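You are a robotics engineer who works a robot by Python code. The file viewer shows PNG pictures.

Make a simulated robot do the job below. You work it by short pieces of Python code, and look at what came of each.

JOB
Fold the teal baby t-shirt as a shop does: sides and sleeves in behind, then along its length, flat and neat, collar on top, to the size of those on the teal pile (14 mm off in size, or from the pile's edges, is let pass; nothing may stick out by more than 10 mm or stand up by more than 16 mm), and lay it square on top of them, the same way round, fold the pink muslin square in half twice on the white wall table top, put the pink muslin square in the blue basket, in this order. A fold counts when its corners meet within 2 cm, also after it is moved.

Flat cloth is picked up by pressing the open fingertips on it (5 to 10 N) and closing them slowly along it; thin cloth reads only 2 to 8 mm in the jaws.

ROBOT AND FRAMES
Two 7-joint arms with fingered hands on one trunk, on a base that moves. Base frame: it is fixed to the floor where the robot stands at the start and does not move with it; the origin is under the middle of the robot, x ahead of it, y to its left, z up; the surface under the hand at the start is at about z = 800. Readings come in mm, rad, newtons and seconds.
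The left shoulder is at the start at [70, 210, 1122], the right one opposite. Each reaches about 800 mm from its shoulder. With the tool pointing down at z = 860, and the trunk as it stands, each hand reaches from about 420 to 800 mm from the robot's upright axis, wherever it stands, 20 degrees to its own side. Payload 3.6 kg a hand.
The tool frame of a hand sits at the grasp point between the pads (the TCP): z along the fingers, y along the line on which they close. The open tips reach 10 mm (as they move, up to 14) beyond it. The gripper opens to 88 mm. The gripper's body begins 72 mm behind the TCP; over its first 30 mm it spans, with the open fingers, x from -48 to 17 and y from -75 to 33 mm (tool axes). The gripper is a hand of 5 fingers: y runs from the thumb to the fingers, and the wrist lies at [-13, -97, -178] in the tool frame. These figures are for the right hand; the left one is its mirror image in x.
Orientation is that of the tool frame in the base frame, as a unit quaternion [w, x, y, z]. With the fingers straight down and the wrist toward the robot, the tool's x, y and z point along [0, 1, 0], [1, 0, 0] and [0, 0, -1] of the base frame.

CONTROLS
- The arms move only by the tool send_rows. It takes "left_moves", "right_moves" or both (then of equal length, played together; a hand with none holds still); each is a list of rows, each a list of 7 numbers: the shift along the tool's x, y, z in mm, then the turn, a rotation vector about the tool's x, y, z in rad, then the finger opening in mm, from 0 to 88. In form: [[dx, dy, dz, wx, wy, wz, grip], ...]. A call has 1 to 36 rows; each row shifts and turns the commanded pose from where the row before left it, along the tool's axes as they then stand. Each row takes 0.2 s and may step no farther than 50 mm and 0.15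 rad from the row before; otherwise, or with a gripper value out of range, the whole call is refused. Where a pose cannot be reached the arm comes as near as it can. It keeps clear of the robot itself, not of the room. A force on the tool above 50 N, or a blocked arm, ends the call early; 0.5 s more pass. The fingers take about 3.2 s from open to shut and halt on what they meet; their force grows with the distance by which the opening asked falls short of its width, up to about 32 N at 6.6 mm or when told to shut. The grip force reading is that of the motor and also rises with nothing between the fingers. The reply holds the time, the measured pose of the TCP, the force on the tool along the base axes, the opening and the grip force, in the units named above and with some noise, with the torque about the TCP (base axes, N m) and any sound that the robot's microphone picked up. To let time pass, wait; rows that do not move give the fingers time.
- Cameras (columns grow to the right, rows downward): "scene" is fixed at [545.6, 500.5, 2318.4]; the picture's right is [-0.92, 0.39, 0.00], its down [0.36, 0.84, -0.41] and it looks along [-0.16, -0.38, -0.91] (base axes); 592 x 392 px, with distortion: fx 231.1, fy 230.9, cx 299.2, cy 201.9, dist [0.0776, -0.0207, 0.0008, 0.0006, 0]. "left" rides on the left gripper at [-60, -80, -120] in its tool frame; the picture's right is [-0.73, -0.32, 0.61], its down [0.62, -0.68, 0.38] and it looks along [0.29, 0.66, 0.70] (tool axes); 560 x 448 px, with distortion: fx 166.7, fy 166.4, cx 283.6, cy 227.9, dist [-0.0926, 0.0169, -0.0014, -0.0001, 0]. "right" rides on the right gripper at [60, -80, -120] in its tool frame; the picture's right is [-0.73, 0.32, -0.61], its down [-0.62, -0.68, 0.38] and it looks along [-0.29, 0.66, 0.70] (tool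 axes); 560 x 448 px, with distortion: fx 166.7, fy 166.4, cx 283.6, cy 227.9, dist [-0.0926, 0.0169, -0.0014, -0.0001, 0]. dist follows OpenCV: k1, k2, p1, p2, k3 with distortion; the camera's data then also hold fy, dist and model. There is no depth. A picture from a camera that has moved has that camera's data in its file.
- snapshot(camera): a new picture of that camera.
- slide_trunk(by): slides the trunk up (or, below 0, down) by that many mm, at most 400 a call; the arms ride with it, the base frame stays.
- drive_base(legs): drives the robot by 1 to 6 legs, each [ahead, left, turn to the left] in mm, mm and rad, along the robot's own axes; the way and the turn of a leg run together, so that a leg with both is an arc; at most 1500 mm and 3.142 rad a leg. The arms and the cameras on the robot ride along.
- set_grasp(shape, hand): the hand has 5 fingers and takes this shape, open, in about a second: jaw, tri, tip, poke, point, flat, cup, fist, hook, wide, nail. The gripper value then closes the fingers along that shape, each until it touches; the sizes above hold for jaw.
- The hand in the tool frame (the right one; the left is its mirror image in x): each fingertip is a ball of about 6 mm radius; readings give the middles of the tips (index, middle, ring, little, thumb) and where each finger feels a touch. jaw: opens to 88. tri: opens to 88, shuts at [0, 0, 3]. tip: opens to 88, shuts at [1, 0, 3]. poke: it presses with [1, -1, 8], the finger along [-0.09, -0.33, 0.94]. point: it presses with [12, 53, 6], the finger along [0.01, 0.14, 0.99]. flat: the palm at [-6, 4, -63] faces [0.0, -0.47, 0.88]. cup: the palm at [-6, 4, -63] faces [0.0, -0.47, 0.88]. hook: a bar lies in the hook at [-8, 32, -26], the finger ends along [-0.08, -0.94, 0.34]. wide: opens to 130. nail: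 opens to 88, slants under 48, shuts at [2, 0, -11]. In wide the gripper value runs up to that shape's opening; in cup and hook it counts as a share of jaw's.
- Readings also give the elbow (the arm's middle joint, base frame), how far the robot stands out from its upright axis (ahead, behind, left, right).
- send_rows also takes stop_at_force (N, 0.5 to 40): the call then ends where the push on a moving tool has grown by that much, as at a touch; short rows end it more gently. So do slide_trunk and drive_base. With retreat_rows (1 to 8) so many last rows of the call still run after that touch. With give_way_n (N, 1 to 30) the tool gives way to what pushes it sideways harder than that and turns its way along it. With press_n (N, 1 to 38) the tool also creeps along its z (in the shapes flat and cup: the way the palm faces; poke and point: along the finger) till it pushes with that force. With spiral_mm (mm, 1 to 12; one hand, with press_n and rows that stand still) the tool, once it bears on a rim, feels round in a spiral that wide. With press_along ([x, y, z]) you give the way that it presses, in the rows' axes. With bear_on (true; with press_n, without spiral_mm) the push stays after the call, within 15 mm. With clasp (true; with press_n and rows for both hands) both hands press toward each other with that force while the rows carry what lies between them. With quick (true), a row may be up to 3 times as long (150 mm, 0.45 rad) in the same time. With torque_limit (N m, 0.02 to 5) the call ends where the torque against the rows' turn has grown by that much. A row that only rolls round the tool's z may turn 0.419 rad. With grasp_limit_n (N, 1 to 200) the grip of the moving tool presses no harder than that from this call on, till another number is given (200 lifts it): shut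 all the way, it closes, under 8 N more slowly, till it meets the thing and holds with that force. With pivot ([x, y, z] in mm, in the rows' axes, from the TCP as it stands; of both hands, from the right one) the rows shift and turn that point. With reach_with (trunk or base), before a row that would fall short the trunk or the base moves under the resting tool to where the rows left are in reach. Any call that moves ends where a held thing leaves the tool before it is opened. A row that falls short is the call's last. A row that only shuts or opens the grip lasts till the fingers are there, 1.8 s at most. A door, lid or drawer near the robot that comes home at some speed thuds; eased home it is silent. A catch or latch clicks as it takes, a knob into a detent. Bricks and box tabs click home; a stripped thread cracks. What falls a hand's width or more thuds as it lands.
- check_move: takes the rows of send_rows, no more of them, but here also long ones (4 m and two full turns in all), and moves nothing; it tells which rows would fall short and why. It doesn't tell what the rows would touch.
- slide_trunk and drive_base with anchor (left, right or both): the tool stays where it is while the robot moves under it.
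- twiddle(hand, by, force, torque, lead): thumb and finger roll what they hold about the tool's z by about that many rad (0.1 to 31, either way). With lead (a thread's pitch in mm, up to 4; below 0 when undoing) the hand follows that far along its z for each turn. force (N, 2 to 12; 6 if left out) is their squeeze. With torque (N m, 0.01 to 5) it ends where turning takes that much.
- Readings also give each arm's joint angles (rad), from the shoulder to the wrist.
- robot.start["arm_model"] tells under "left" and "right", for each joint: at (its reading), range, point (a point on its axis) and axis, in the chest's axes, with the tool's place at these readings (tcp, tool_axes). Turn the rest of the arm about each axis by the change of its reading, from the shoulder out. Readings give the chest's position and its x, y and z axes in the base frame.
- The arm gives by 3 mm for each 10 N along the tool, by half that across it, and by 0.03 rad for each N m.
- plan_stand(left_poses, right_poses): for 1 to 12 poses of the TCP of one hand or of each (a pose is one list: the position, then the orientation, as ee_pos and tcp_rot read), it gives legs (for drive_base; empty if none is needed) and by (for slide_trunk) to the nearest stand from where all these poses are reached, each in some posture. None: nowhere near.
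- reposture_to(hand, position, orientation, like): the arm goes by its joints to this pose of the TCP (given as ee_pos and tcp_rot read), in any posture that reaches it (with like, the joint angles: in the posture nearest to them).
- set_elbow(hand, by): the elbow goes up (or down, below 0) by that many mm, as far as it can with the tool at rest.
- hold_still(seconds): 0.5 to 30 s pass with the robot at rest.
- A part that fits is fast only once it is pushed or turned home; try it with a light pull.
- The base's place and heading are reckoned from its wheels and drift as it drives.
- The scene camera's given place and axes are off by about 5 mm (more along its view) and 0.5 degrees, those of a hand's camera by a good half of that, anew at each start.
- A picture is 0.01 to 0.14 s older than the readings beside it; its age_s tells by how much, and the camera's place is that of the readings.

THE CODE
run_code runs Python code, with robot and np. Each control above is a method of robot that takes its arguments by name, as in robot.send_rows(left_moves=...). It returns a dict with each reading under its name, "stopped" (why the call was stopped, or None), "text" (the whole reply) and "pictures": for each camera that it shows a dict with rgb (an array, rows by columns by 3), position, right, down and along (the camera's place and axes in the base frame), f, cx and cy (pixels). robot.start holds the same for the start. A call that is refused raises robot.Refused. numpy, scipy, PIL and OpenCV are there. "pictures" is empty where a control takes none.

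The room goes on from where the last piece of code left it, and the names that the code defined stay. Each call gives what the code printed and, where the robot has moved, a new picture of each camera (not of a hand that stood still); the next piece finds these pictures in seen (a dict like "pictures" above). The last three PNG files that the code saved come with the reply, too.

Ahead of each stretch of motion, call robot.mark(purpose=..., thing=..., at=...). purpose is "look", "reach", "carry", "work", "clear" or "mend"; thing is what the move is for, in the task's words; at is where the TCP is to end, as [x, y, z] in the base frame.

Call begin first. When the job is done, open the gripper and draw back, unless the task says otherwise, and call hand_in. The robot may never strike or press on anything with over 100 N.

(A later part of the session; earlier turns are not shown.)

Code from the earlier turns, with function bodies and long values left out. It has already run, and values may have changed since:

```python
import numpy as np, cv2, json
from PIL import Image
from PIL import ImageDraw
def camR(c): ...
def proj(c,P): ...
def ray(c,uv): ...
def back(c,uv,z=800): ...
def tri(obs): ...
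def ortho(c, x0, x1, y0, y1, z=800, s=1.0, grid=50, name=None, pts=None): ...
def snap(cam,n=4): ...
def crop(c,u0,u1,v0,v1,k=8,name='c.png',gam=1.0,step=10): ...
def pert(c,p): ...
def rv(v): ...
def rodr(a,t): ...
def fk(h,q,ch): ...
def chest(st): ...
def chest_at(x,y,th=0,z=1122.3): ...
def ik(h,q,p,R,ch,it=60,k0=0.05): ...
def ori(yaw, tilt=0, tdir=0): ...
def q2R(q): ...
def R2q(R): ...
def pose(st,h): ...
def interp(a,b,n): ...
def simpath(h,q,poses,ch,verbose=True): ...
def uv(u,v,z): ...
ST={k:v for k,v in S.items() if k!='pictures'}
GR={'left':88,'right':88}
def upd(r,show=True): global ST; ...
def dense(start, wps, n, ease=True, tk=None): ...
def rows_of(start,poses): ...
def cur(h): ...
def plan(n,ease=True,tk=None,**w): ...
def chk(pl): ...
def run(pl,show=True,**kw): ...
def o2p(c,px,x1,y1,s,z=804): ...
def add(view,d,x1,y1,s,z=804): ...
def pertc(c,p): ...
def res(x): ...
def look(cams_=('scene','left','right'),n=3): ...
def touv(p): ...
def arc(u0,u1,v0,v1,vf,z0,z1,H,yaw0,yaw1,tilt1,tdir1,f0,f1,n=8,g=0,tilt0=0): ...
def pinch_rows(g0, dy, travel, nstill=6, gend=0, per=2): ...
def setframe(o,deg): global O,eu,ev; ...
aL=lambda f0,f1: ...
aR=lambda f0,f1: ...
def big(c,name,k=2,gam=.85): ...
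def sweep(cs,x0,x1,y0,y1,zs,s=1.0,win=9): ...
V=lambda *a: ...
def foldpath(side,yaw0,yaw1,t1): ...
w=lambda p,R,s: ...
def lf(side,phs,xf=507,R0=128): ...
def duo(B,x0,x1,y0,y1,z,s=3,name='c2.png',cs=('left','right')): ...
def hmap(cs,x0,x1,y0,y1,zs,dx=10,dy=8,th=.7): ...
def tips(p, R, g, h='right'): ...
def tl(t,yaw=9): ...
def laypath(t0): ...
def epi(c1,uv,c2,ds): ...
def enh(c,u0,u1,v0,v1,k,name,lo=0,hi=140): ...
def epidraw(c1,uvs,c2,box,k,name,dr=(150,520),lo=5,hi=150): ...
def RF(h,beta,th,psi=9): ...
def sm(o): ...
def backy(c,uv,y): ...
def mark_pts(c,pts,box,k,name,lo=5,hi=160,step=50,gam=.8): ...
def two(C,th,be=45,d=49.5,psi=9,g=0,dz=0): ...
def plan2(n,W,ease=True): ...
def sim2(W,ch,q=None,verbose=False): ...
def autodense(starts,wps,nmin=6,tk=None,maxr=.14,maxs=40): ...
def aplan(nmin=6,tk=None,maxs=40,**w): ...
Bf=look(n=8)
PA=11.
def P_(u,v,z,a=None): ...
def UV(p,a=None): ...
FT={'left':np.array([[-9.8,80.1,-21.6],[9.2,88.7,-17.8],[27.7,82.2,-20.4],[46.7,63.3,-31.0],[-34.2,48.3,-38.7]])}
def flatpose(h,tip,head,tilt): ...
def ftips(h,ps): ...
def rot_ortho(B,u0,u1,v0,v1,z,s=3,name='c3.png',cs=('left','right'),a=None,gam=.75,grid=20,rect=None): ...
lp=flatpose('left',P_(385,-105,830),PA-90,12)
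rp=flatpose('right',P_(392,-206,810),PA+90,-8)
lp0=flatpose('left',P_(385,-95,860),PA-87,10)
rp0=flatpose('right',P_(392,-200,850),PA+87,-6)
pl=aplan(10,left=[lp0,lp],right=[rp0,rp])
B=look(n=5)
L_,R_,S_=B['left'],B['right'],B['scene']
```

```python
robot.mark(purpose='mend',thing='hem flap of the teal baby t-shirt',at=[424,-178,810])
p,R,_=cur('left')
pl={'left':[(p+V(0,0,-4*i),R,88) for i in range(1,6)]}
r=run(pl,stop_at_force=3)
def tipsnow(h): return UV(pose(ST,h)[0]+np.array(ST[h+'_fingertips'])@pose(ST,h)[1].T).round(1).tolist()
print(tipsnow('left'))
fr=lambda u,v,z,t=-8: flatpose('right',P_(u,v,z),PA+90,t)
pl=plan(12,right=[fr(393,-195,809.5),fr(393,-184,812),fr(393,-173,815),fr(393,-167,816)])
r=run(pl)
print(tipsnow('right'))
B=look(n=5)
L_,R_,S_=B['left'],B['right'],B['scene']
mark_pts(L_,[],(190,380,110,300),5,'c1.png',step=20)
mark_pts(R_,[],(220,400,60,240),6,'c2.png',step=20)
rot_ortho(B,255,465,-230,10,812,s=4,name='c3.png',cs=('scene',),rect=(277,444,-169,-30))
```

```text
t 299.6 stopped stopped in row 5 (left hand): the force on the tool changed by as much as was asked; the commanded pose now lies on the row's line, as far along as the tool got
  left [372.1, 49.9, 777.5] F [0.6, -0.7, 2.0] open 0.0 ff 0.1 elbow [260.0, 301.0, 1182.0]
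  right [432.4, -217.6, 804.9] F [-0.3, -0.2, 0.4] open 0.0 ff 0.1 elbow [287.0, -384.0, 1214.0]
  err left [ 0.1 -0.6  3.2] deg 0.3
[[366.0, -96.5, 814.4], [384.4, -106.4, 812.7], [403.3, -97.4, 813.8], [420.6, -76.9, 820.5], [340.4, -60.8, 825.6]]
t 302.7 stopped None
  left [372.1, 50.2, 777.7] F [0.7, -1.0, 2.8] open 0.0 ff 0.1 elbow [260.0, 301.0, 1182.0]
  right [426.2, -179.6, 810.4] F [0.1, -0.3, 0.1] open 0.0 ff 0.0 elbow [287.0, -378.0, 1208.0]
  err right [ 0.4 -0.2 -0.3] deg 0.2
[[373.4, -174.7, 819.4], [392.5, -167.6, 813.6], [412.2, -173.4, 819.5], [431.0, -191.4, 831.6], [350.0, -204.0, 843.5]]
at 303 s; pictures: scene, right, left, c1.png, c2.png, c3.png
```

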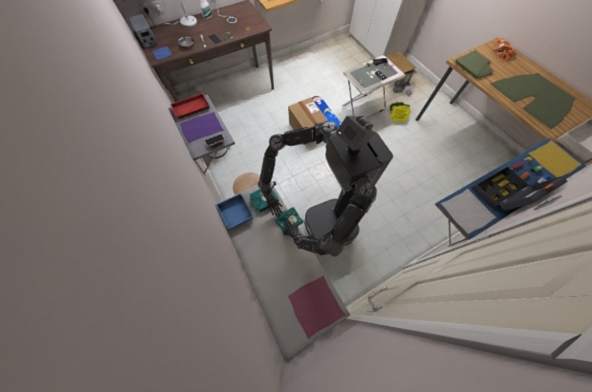

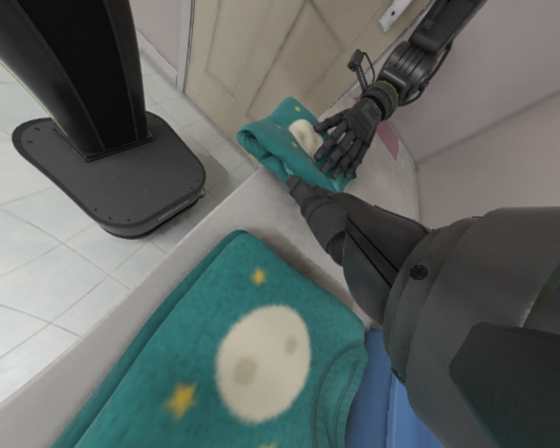

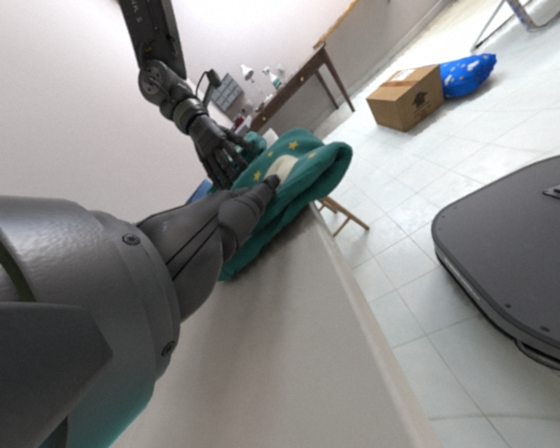

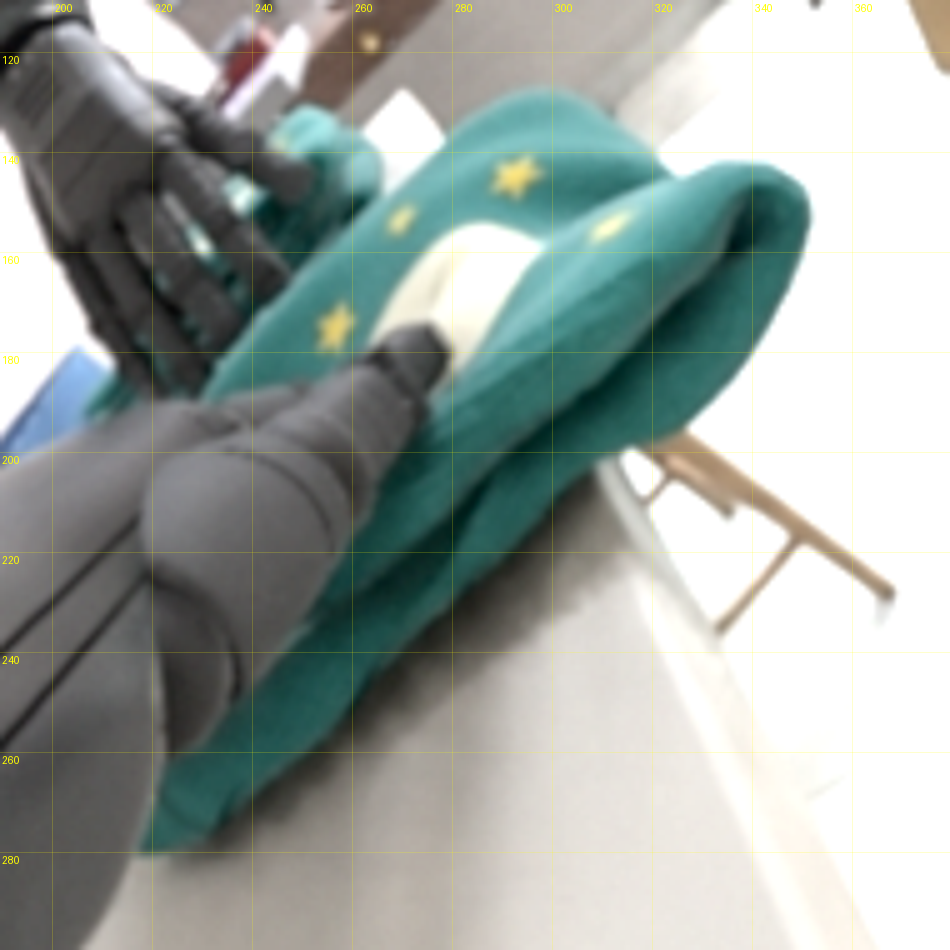

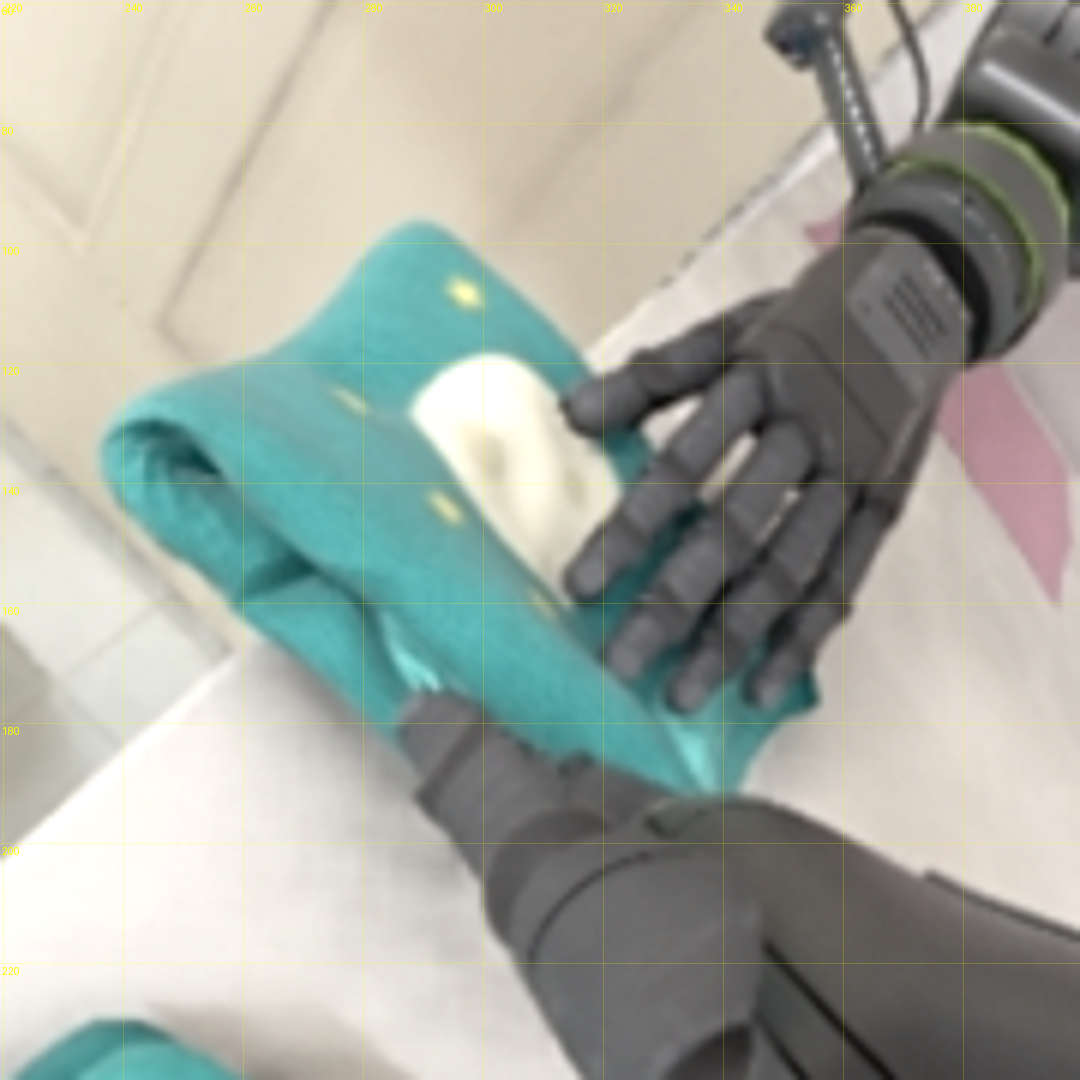

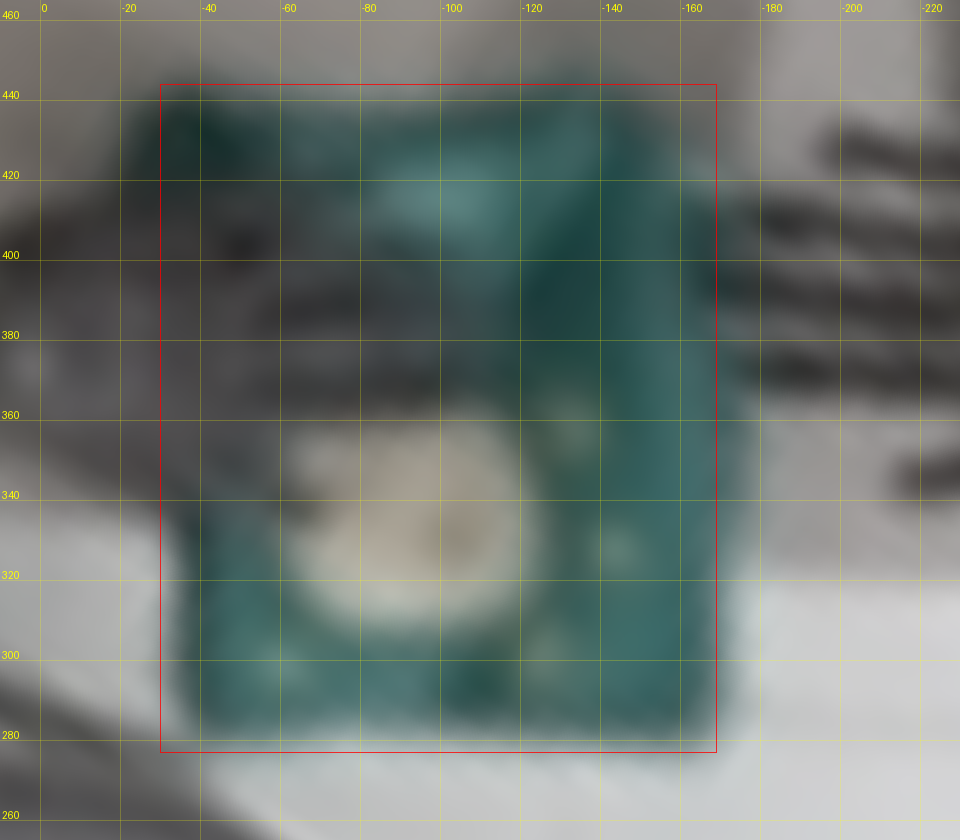

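```python
robot.mark(purpose='mend',thing='hem flap of the teal baby t-shirt',at=[388,-5,770])
fl=lambda u,v,z,t: flatpose('left',P_(u,v,z),PA-90,t)
pl=plan(12,left=[fl(385,-108,834,14),fl(388,-135,840,19),fl(388,-148,834,22),fl(388,-148,822,22)])
chk(pl)
r=run(pl)
r=upd(robot.send_rows(left_moves=[[0,0,0,0,0,0,88]]*7,press_n=15))
print(tipsnow('left'),tipsnow('right'))
B=look(n=3)
L_,R_,S_=B['left'],B['right'],B['scene']
mark_pts(R_,[],(220,400,60,240),6,'c2.png',step=20)
```

```text
left_moves max step 12.2 rot 0.030
every row is in reach
left fingertips at the last pose, as now bent (base frame): [[388.0, -67.0, 821.0], [409.0, -72.0, 820.0], [425.0, -61.0, 820.0], [440.0, -37.0, 823.0], [358.0, -34.0, 825.0]]
t 305.8 stopped None
  left [385.4, 1.3, 771.6] F [0.6, -0.4, 0.5] open 80.6 ff 0.1 elbow [249.0, 283.0, 1138.9]
  right [426.3, -179.6, 810.3] F [0.4, -0.3, -0.1] open 0.0 ff 0.0 elbow [287.0, -379.0, 1208.0]
  err left [-0.3  0.1 -0.7] deg 0.4
t 307.9 stopped None
  left [385.8, 1.7, 759.7] F [0.8, -2.1, 13.5] open 0.0 ff 0.1 elbow [246.0, 275.0, 1127.0]
  right [425.5, -179.4, 811.0] F [0.3, -0.2, -0.3] open 0.0 ff 0.1 elbow [287.0, -378.0, 1207.0]
[[369.6, -139.2, 812.3], [387.8, -147.8, 810.6], [407.0, -140.4, 811.8], [424.6, -117.9, 812.4], [344.9, -99.4, 815.4]] [[372.7, -174.4, 819.9], [391.9, -167.3, 814.2], [411.5, -173.0, 820.2], [430.3, -191.0, 832.3], [349.3, -203.7, 844.0]]
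at 308 s; pictures: scene, left, c2.png
```

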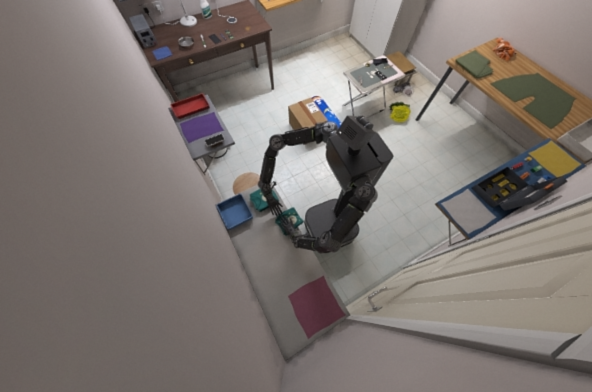

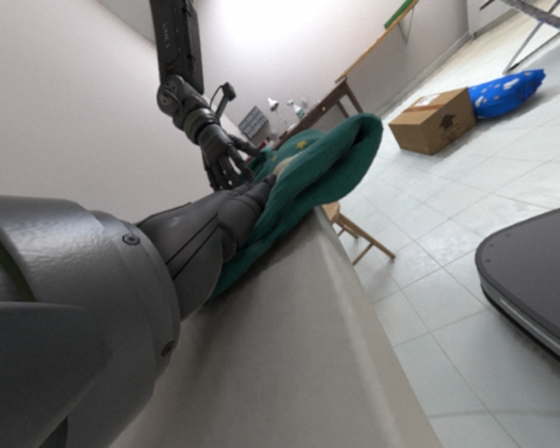

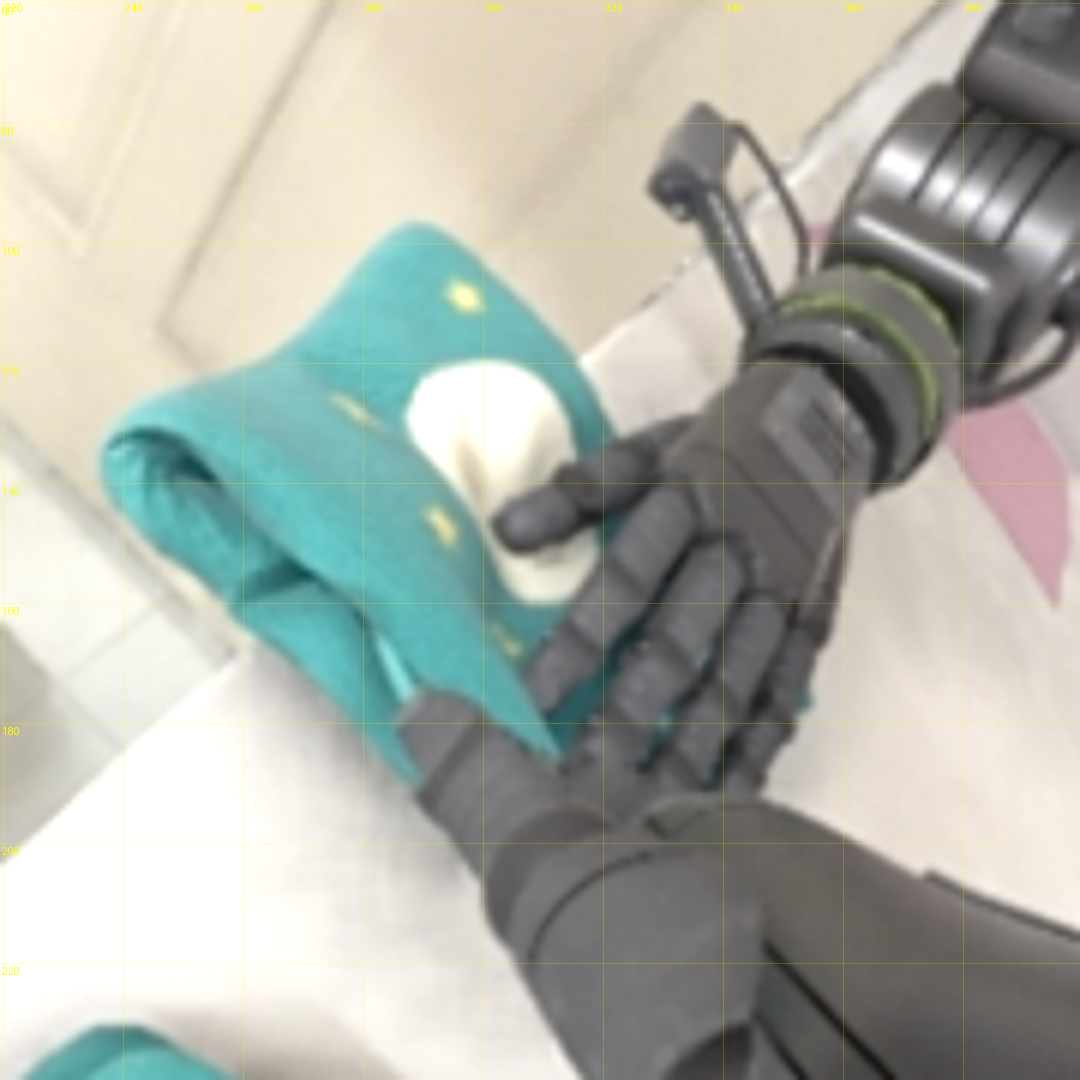

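```python
robot.mark(purpose='mend',thing='left hem flap of the teal baby t-shirt',at=[380,165,830])
pl=aplan(14,tk=[0,1,2,3.6],left=[fl(388,-148,830,22),fl(392,-120,855,16),fl(412,5,848,-4)],right=[fr(393,-178,816),fr(396,-190,835),fr(410,-195,875,-4)])
r=run(pl)
B=look(n=6)
L_,R_,S_=B['left'],B['right'],B['scene']
mark_pts(L_,[],(190,400,90,300),5,'c1.png',step=20)
mark_pts(R_,[],(190,370,110,280),6,'c2.png',step=20)
rot_ortho(B,255,465,-210,10,810,s=3,name='c3.png',cs=('scene','right'),rect=(277,444,-169,-30))
```

```text
t 312.0 stopped None
  left [377.0, 169.5, 834.6] F [0.4, -1.0, 1.2] open 0.0 ff 0.0 elbow [244.0, 353.0, 1265.0]
  right [447.5, -202.0, 863.9] F [-0.1, 0.1, -0.6] open 0.0 ff 0.0 elbow [281.0, -406.0, 1233.0]
  err left [-0.3 -0.3 -1.8] deg 1.6
  err right [-0.3  1.   0.5] deg 0.4
at 312 s; pictures: scene, right, left, c1.png, c2.png, c3.png
```

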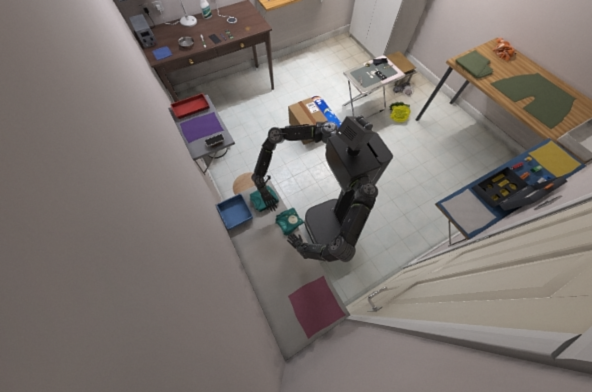

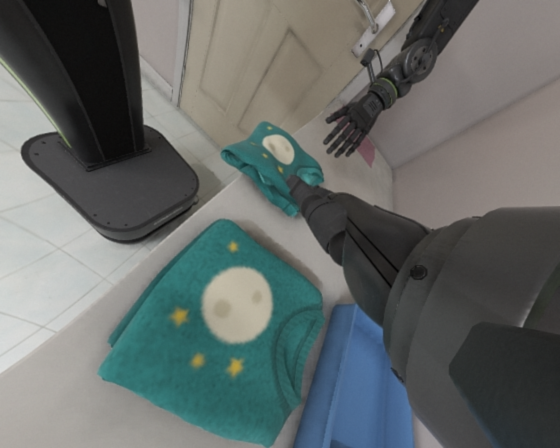

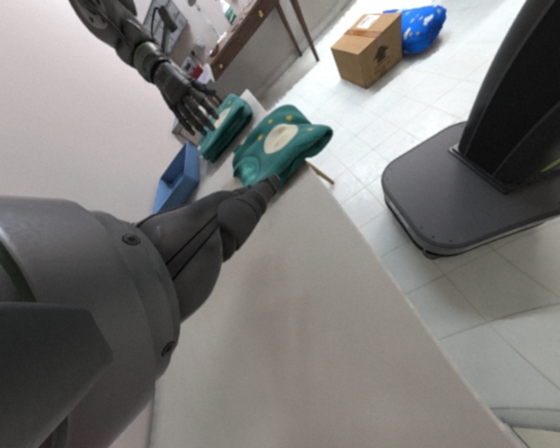

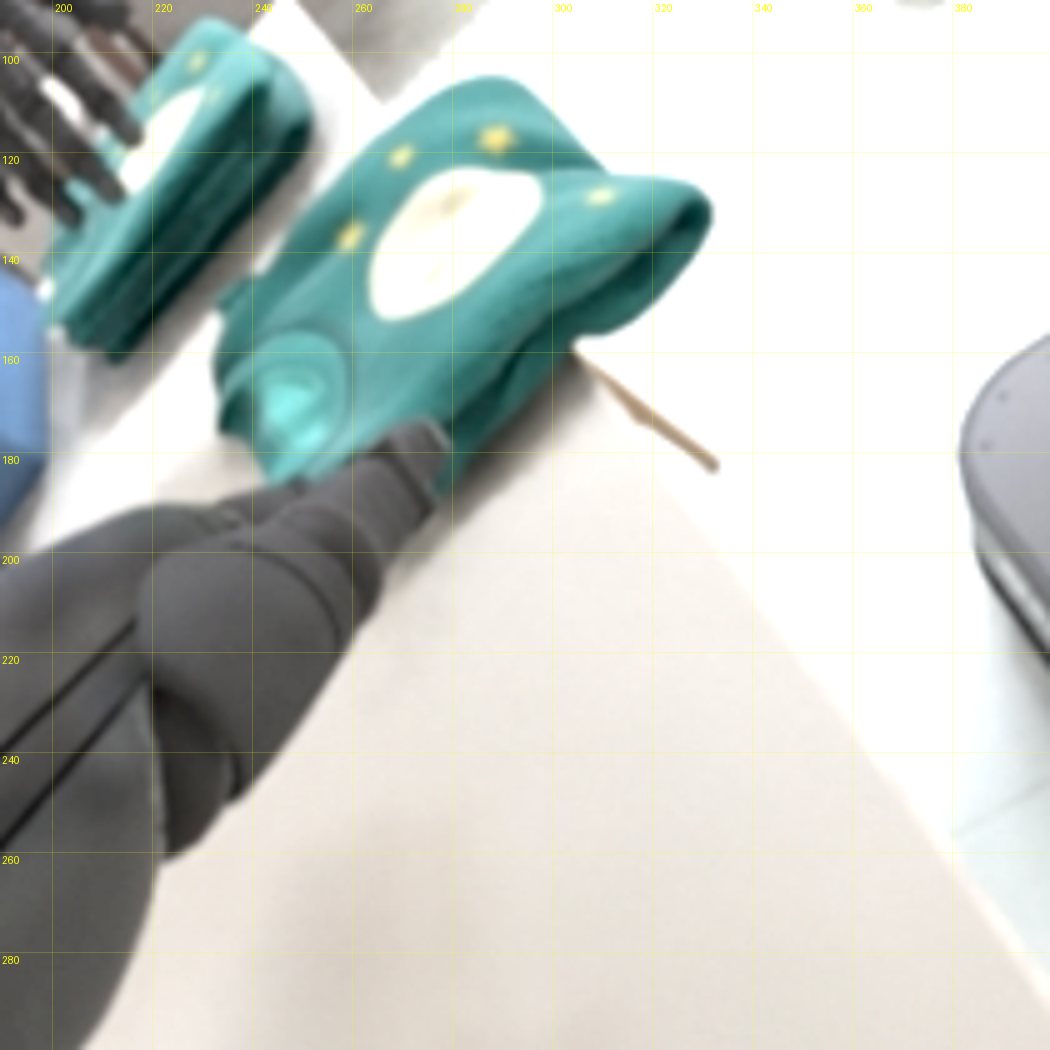

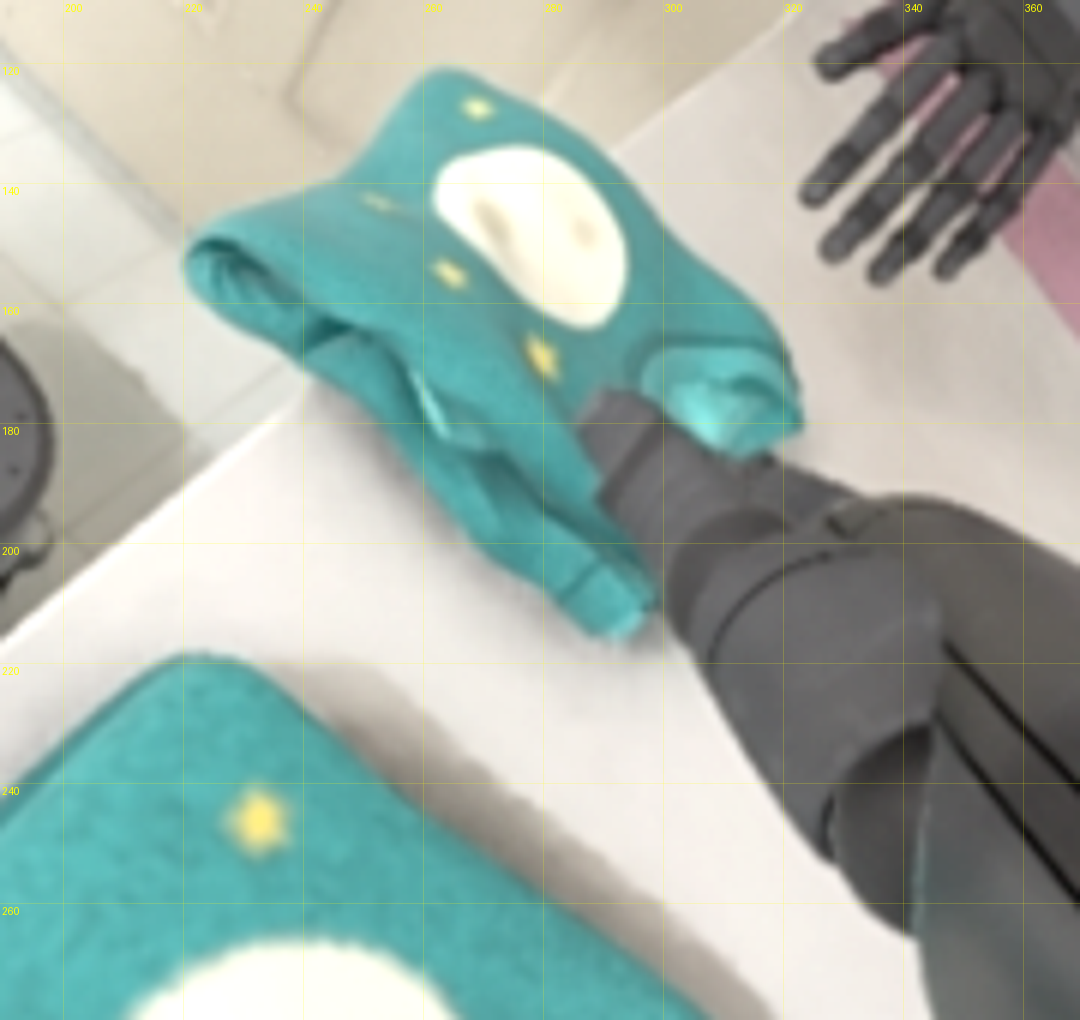

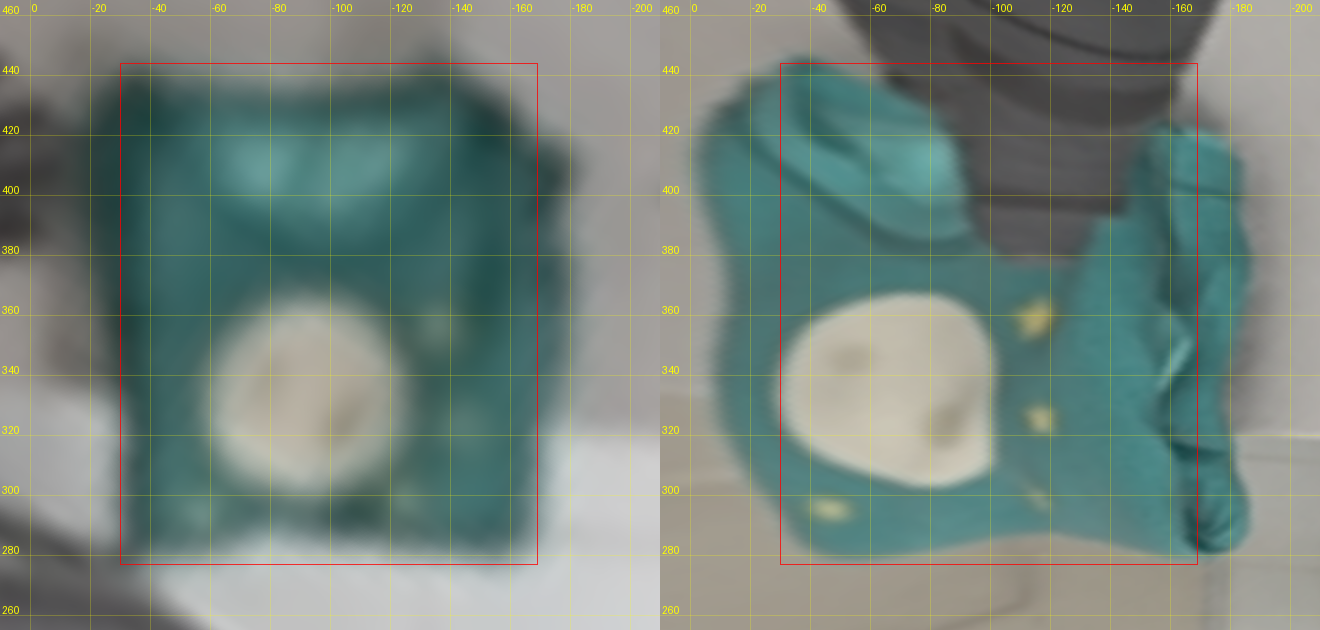

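```python
Bq=B
for nm,a,b in [('star s',(309.5,128.7),(269.3,127.5)),('star b',(288.7,117.3),(252.7,143.3)),('star m',(269.7,121),(264.5,155)),('star t',(259.7,137),(280,169)),('foldL',(329,128),(262,122)),('foldR',(291,106),(222,152))]:
    p,e=tri([(L_,a),(R_,b)]); print(nm,p.round(1),UV(p).round(1),e)
def backv(c,uv,v):
    D=ray(c,uv); a=np.radians(PA); n=V(-np.sin(a),np.cos(a),0); t=(v-c['position']@n)/(D@n); return UV(c['position']+D*t[:,None]).round().tolist()
print('right profile',backv(R_,[(221,155),(224,149),(232,145),(226,162),(240,170),(250,165)],-168))
print('left profile',backv(L_,[(332,132),(327,126),(315,125),(322,148),(312,156),(304,157)],-34))
```

```text
star s [301.5   4.6 813.9] [296.9 -53.1 813.9] [array([ 0.2, -0.4]), array([0.2, 0.3])]
star b [317.9 -60.6 812.7] [ 300.5 -120.2  812.7] [array([ 0.3, -0.5]), array([0.4, 0.5])]
star m [347.  -71.3 824.5] [ 327.  -136.2  824.5] [array([ 0.3, -0.4]), array([0.4, 0.4])]
star t [376.1 -59.1 821.1] [ 357.9 -129.8  821.1] [array([ 0.1, -0.1]), array([0.1, 0.1])]
foldL [279.9  15.  802.7] [277.7 -38.7 802.7] [array([ 0.2, -0.3]), array([0.1, 0.2])]
foldR [ 305.8 -111.1  800.1] [ 279.  -167.4  800.1] [array([ 0., -0.]), array([0., 0.])]
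right profile [[280.0, -168.0, 795.0], [280.0, -168.0, 808.0], [287.0, -168.0, 823.0], [291.0, -168.0, 790.0], [314.0, -168.0, 798.0], [321.0, -168.0, 819.0]]
left profile [[278.0, -34.0, 798.0], [281.0, -34.0, 811.0], [293.0, -34.0, 825.0], [301.0, -34.0, 789.0], [318.0, -34.0, 791.0], [328.0, -34.0, 800.0]]
at 312 s; pictures: none, as the robot has not moved
```

```python
robot.mark(purpose='mend',thing='fold corners of the teal baby t-shirt',at=[290,-125,810])
for h in ['left','right']:
    r=upd(robot.set_grasp(shape='jaw',hand=h),False); GR[h]=88.
Gp={'left':P_(302,-53,809),'right':P_(301,-148,809)}
Rg={h:RF(h,42,55,PA) for h in Gp}
wp={}
for h,s in [('left',1),('right',-1)]:
    out=-Rg[h][:,2].copy(); out[2]=0; out/=np.linalg.norm(out)
    wp[h]=[(Gp[h]+out*75+V(25,0,65),ori(PA-s*50,32,PA-s*50),70),(Gp[h]+out*58+V(0,0,22),RF(h,42,50,PA),58),(Gp[h]+out*45+V(0,0,2),Rg[h],56)]
pl=aplan(14,**wp)
chk(pl)
for h in pl:
    for p,R,g in pl[h][::3]: print(h,UV(p).round(),UV(tips(p,R,g,h))[[0,3,4]].round().tolist(),UV(p+R@V(0,-75,-72)).round())
```

```text
left_moves max step 16.2 rot 0.136
right_moves max step 14.6 rot 0.137
every row is in reach
left fingertips at the last pose, as now bent (base frame): [[297.0, 33.0, 854.0], [304.0, 44.0, 848.0], [307.0, 57.0, 844.0], [299.0, 76.0, 843.0], [242.0, 26.0, 769.0]]
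right fingertips at the last pose, as now bent (base frame): [[327.0, -116.0, 854.0], [337.0, -124.0, 848.0], [345.0, -135.0, 844.0], [347.0, -158.0, 846.0], [273.0, -127.0, 773.0]]
left [399.  92. 836.] [[396.0, 43.0, 828.0], [436.0, 40.0, 843.0], [399.0, 143.0, 839.0]] [398. 160. 915.]
left [386.  82. 844.] [[385.0, 33.0, 838.0], [425.0, 32.0, 853.0], [383.0, 132.0, 844.0]] [381. 153. 919.]
left [361.  62. 856.] [[364.0, 14.0, 854.0], [404.0, 19.0, 870.0], [354.0, 110.0, 852.0]] [346. 139. 924.]
left [325.  34. 868.] [[335.0, -10.0, 873.0], [372.0, 3.0, 890.0], [312.0, 78.0, 857.0]] [294. 117. 923.]
left [292.   9. 873.] [[308.0, -29.0, 887.0], [340.0, -6.0, 902.0], [272.0, 43.0, 855.0]] [241.  92. 910.]
left [273.  -4. 873.] [[294.0, -31.0, 894.0], [320.0, 1.0, 904.0], [250.0, 19.0, 847.0]] [204.  72. 887.]
left [266.  -6. 852.] [[288.0, -21.0, 878.0], [307.0, 17.0, 877.0], [242.0, 2.0, 823.0]] [183.  56. 842.]
left [263. -10. 831.] [[285.0, -16.0, 858.0], [299.0, 23.0, 849.0], [241.0, -11.0, 803.0]] [174.  38. 808.]
left [268. -17. 817.] [[288.0, -22.0, 845.0], [303.0, 17.0, 837.0], [248.0, -18.0, 788.0]] [181.  32. 788.]
right [ 398. -282.  864.] [[394.0, -232.0, 858.0], [434.0, -230.0, 872.0], [397.0, -333.0, 866.0]] [ 397. -352.  941.]
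right [ 384. -275.  866.] [[383.0, -225.0, 862.0], [423.0, -225.0, 876.0], [381.0, -325.0, 866.0]] [ 379. -348.  940.]
right [ 359. -261.  870.] [[362.0, -212.0, 869.0], [401.0, -218.0, 885.0], [351.0, -309.0, 865.0]] [ 343. -339.  936.]
right [ 322. -240.  873.] [[332.0, -196.0, 879.0], [369.0, -209.0, 895.0], [308.0, -283.0, 861.0]] [ 290. -323.  926.]
right [ 288. -219.  874.] [[305.0, -182.0, 888.0], [337.0, -206.0, 903.0], [268.0, -253.0, 854.0]] [ 236. -302.  909.]
right [ 271. -205.  872.] [[292.0, -178.0, 893.0], [317.0, -211.0, 903.0], [248.0, -226.0, 846.0]] [ 200. -280.  884.]
right [ 263. -197.  851.] [[286.0, -183.0, 877.0], [304.0, -222.0, 876.0], [240.0, -205.0, 822.0]] [ 180. -259.  840.]
right [ 262. -191.  831.] [[284.0, -185.0, 858.0], [298.0, -224.0, 849.0], [240.0, -190.0, 802.0]] [ 173. -239.  808.]
right [ 268. -184.  817.] [[288.0, -179.0, 845.0], [302.0, -218.0, 837.0], [248.0, -183.0, 788.0]] [ 180. -232.  788.]
at 314 s; pictures: scene, right, left
```

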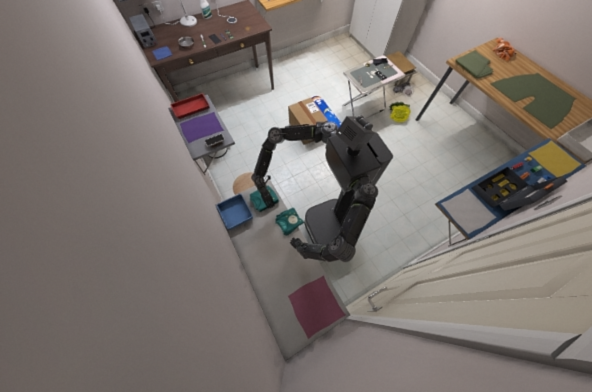

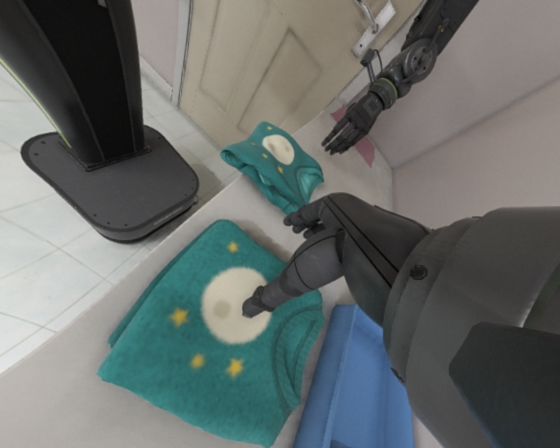

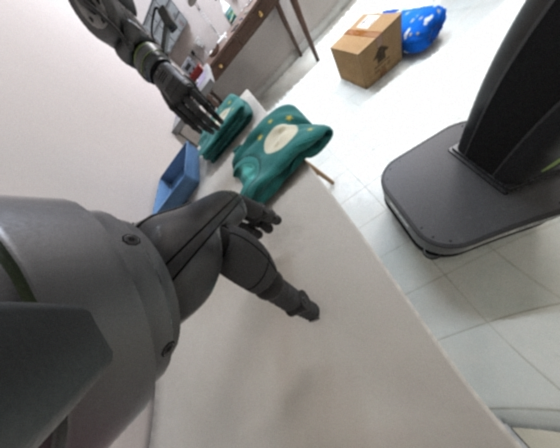

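```python
r=run(pl)
print(ST['left_joint angles'],ST['right_joint angles'])
B=look(n=5)
L_,R_,S_=B['left'],B['right'],B['scene']
T=[Gp['left'],Gp['right']]+[tips(Gp[h],Rg[h],56,h)[i] for h in Gp for i in (1,4)]
mark_pts(L_,T,(220,440,160,360),5,'c1.png',step=20)
mark_pts(R_,T,(120,340,160,360),5,'c2.png',step=20)
```

```text
t 322.5 stopped None
  left [269.9, 32.6, 812.0] F [2.0, -2.6, 0.4] open 56.8 ff 0.1 elbow [49.0, 316.0, 1024.0]
  right [300.7, -125.6, 811.5] F [1.0, -1.1, 0.4] open 57.5 ff 0.1 elbow [-34.0, -368.0, 995.0]
  err left [-0.6  0.1  1. ] deg 0.4
  err right [0.4 0.7 0.5] deg 0.4
[0.154, 0.651, -1.546, 1.447, -1.857, -1.292, 2.852] [-0.241, 0.379, -0.494, 1.339, -0.183, 0.829, 0.757]
at 323 s; pictures: scene, right, left, c1.png, c2.png
```

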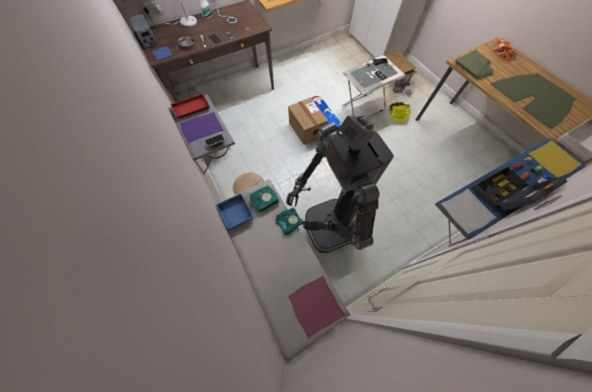

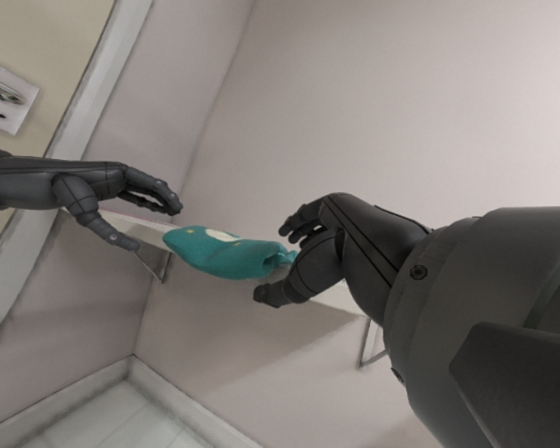

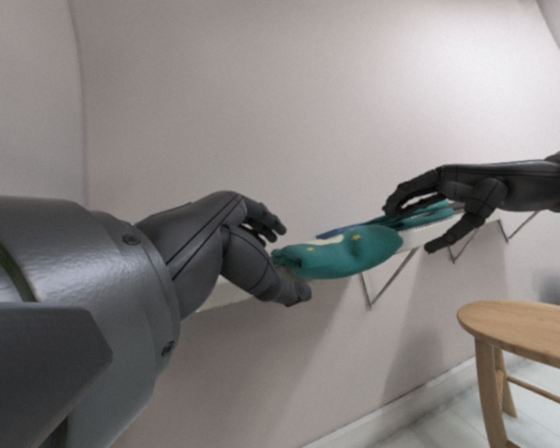

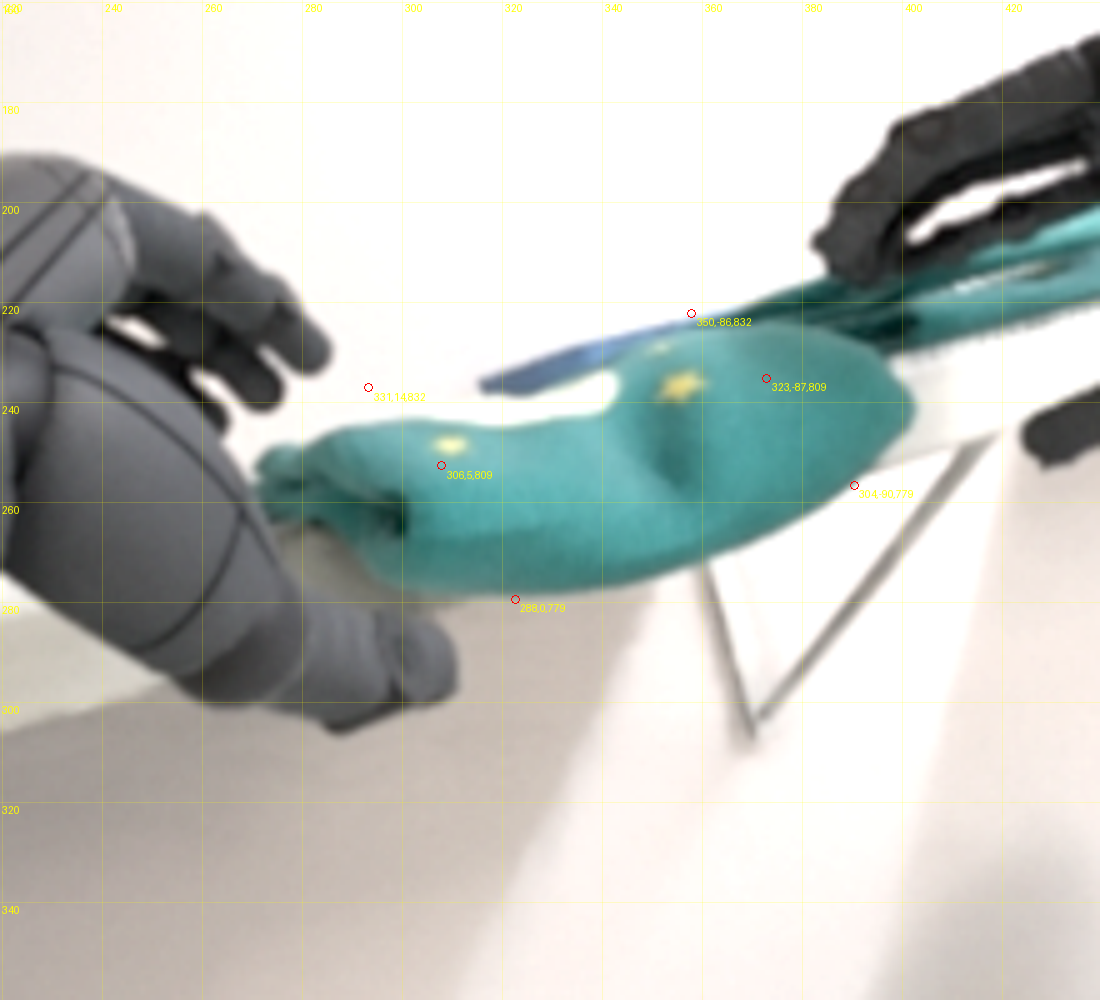

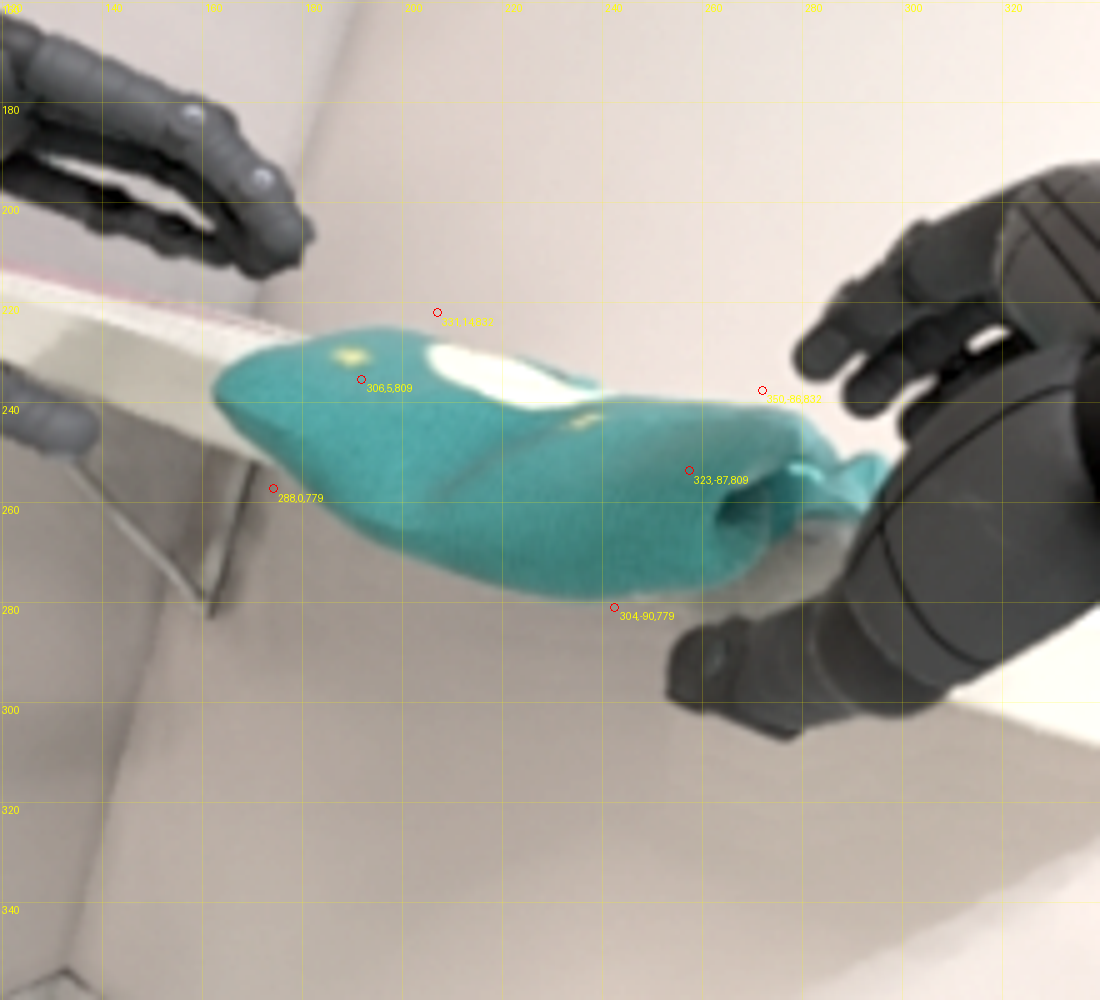

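```python
robot.mark(purpose='mend',thing='fold corners of the teal baby t-shirt',at=[324,-87,813])
pl={}
for h in Gp:
    G=Gp[h]; u,v,_=UV(G)
    out=-Rg[h][:,2].copy(); out[2]=0; out/=np.linalg.norm(out)
    pl[h]=dense(cur(h),[(P_(u+3,v,803)+out*25,Rg[h],64),(P_(u+6,v,802),Rg[h],64)],8)
    pl[h]+=[(P_(u+6,v,805),Rg[h],52),(P_(u+5,v,808),Rg[h],40),(P_(u+4,v,811),Rg[h],28),(P_(u+3,v,814),Rg[h],18),(P_(u+2,v,815),Rg[h],0)]+[(P_(u+2,v,815),Rg[h],0)]*2
chk(pl)
r=run(pl,grasp_limit_n=8)
print(ST['left_fingertips'],ST['right_fingertips'])
B=look(n=5)
L_,R_,S_=B['left'],B['right'],B['scene']
mark_pts(L_,[],(220,440,160,360),5,'c1.png',step=20)
mark_pts(R_,[],(120,340,160,360),5,'c2.png',step=20)
rot_ortho(B,255,465,-210,10,815,s=3,name='c3.png',cs=('scene',),rect=(277,444,-169,-30))
```

```text
left_moves max step 10.7 rot 0.003
right_moves max step 10.4 rot 0.003
every row is in reach
left fingertips at the last pose, as now bent (base frame): [[329.0, 4.0, 844.0], [334.0, 15.0, 839.0], [337.0, 29.0, 835.0], [335.0, 46.0, 835.0], [291.0, 0.0, 785.0]]
right fingertips at the last pose, as now bent (base frame): [[343.0, -78.0, 843.0], [352.0, -87.0, 838.0], [361.0, -98.0, 835.0], [366.0, -114.0, 835.0], [308.0, -89.0, 785.0]]
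t 326.1 stopped None
  left [308.4, 5.6, 815.9] F [2.5, -2.4, 3.2] open 0.0 ff 3.2 elbow [62.0, 295.0, 1015.0]
  right [326.2, -87.6, 815.7] F [1.8, -1.0, 4.7] open 0.0 ff 1.4 elbow [-11.0, -345.0, 986.0]
  err left [-0.1 -0.4  0.9] deg 0.5
  err right [ 0.5 -0.1  0.7] deg 0.3
[[-4.5, 4.4, 4.0], [8.3, 5.1, 5.0], [24.3, 5.5, 1.2], [35.7, 4.7, -9.6], [-0.6, -15.3, 2.9]] [[5.8, 4.8, 4.0], [-8.5, 5.0, 5.1], [-23.7, 5.2, 1.0], [-36.2, 6.0, -10.4], [0.0, -14.7, 3.7]]
at 327 s; pictures: scene, right, left, c1.png, c2.png, c3.png
```

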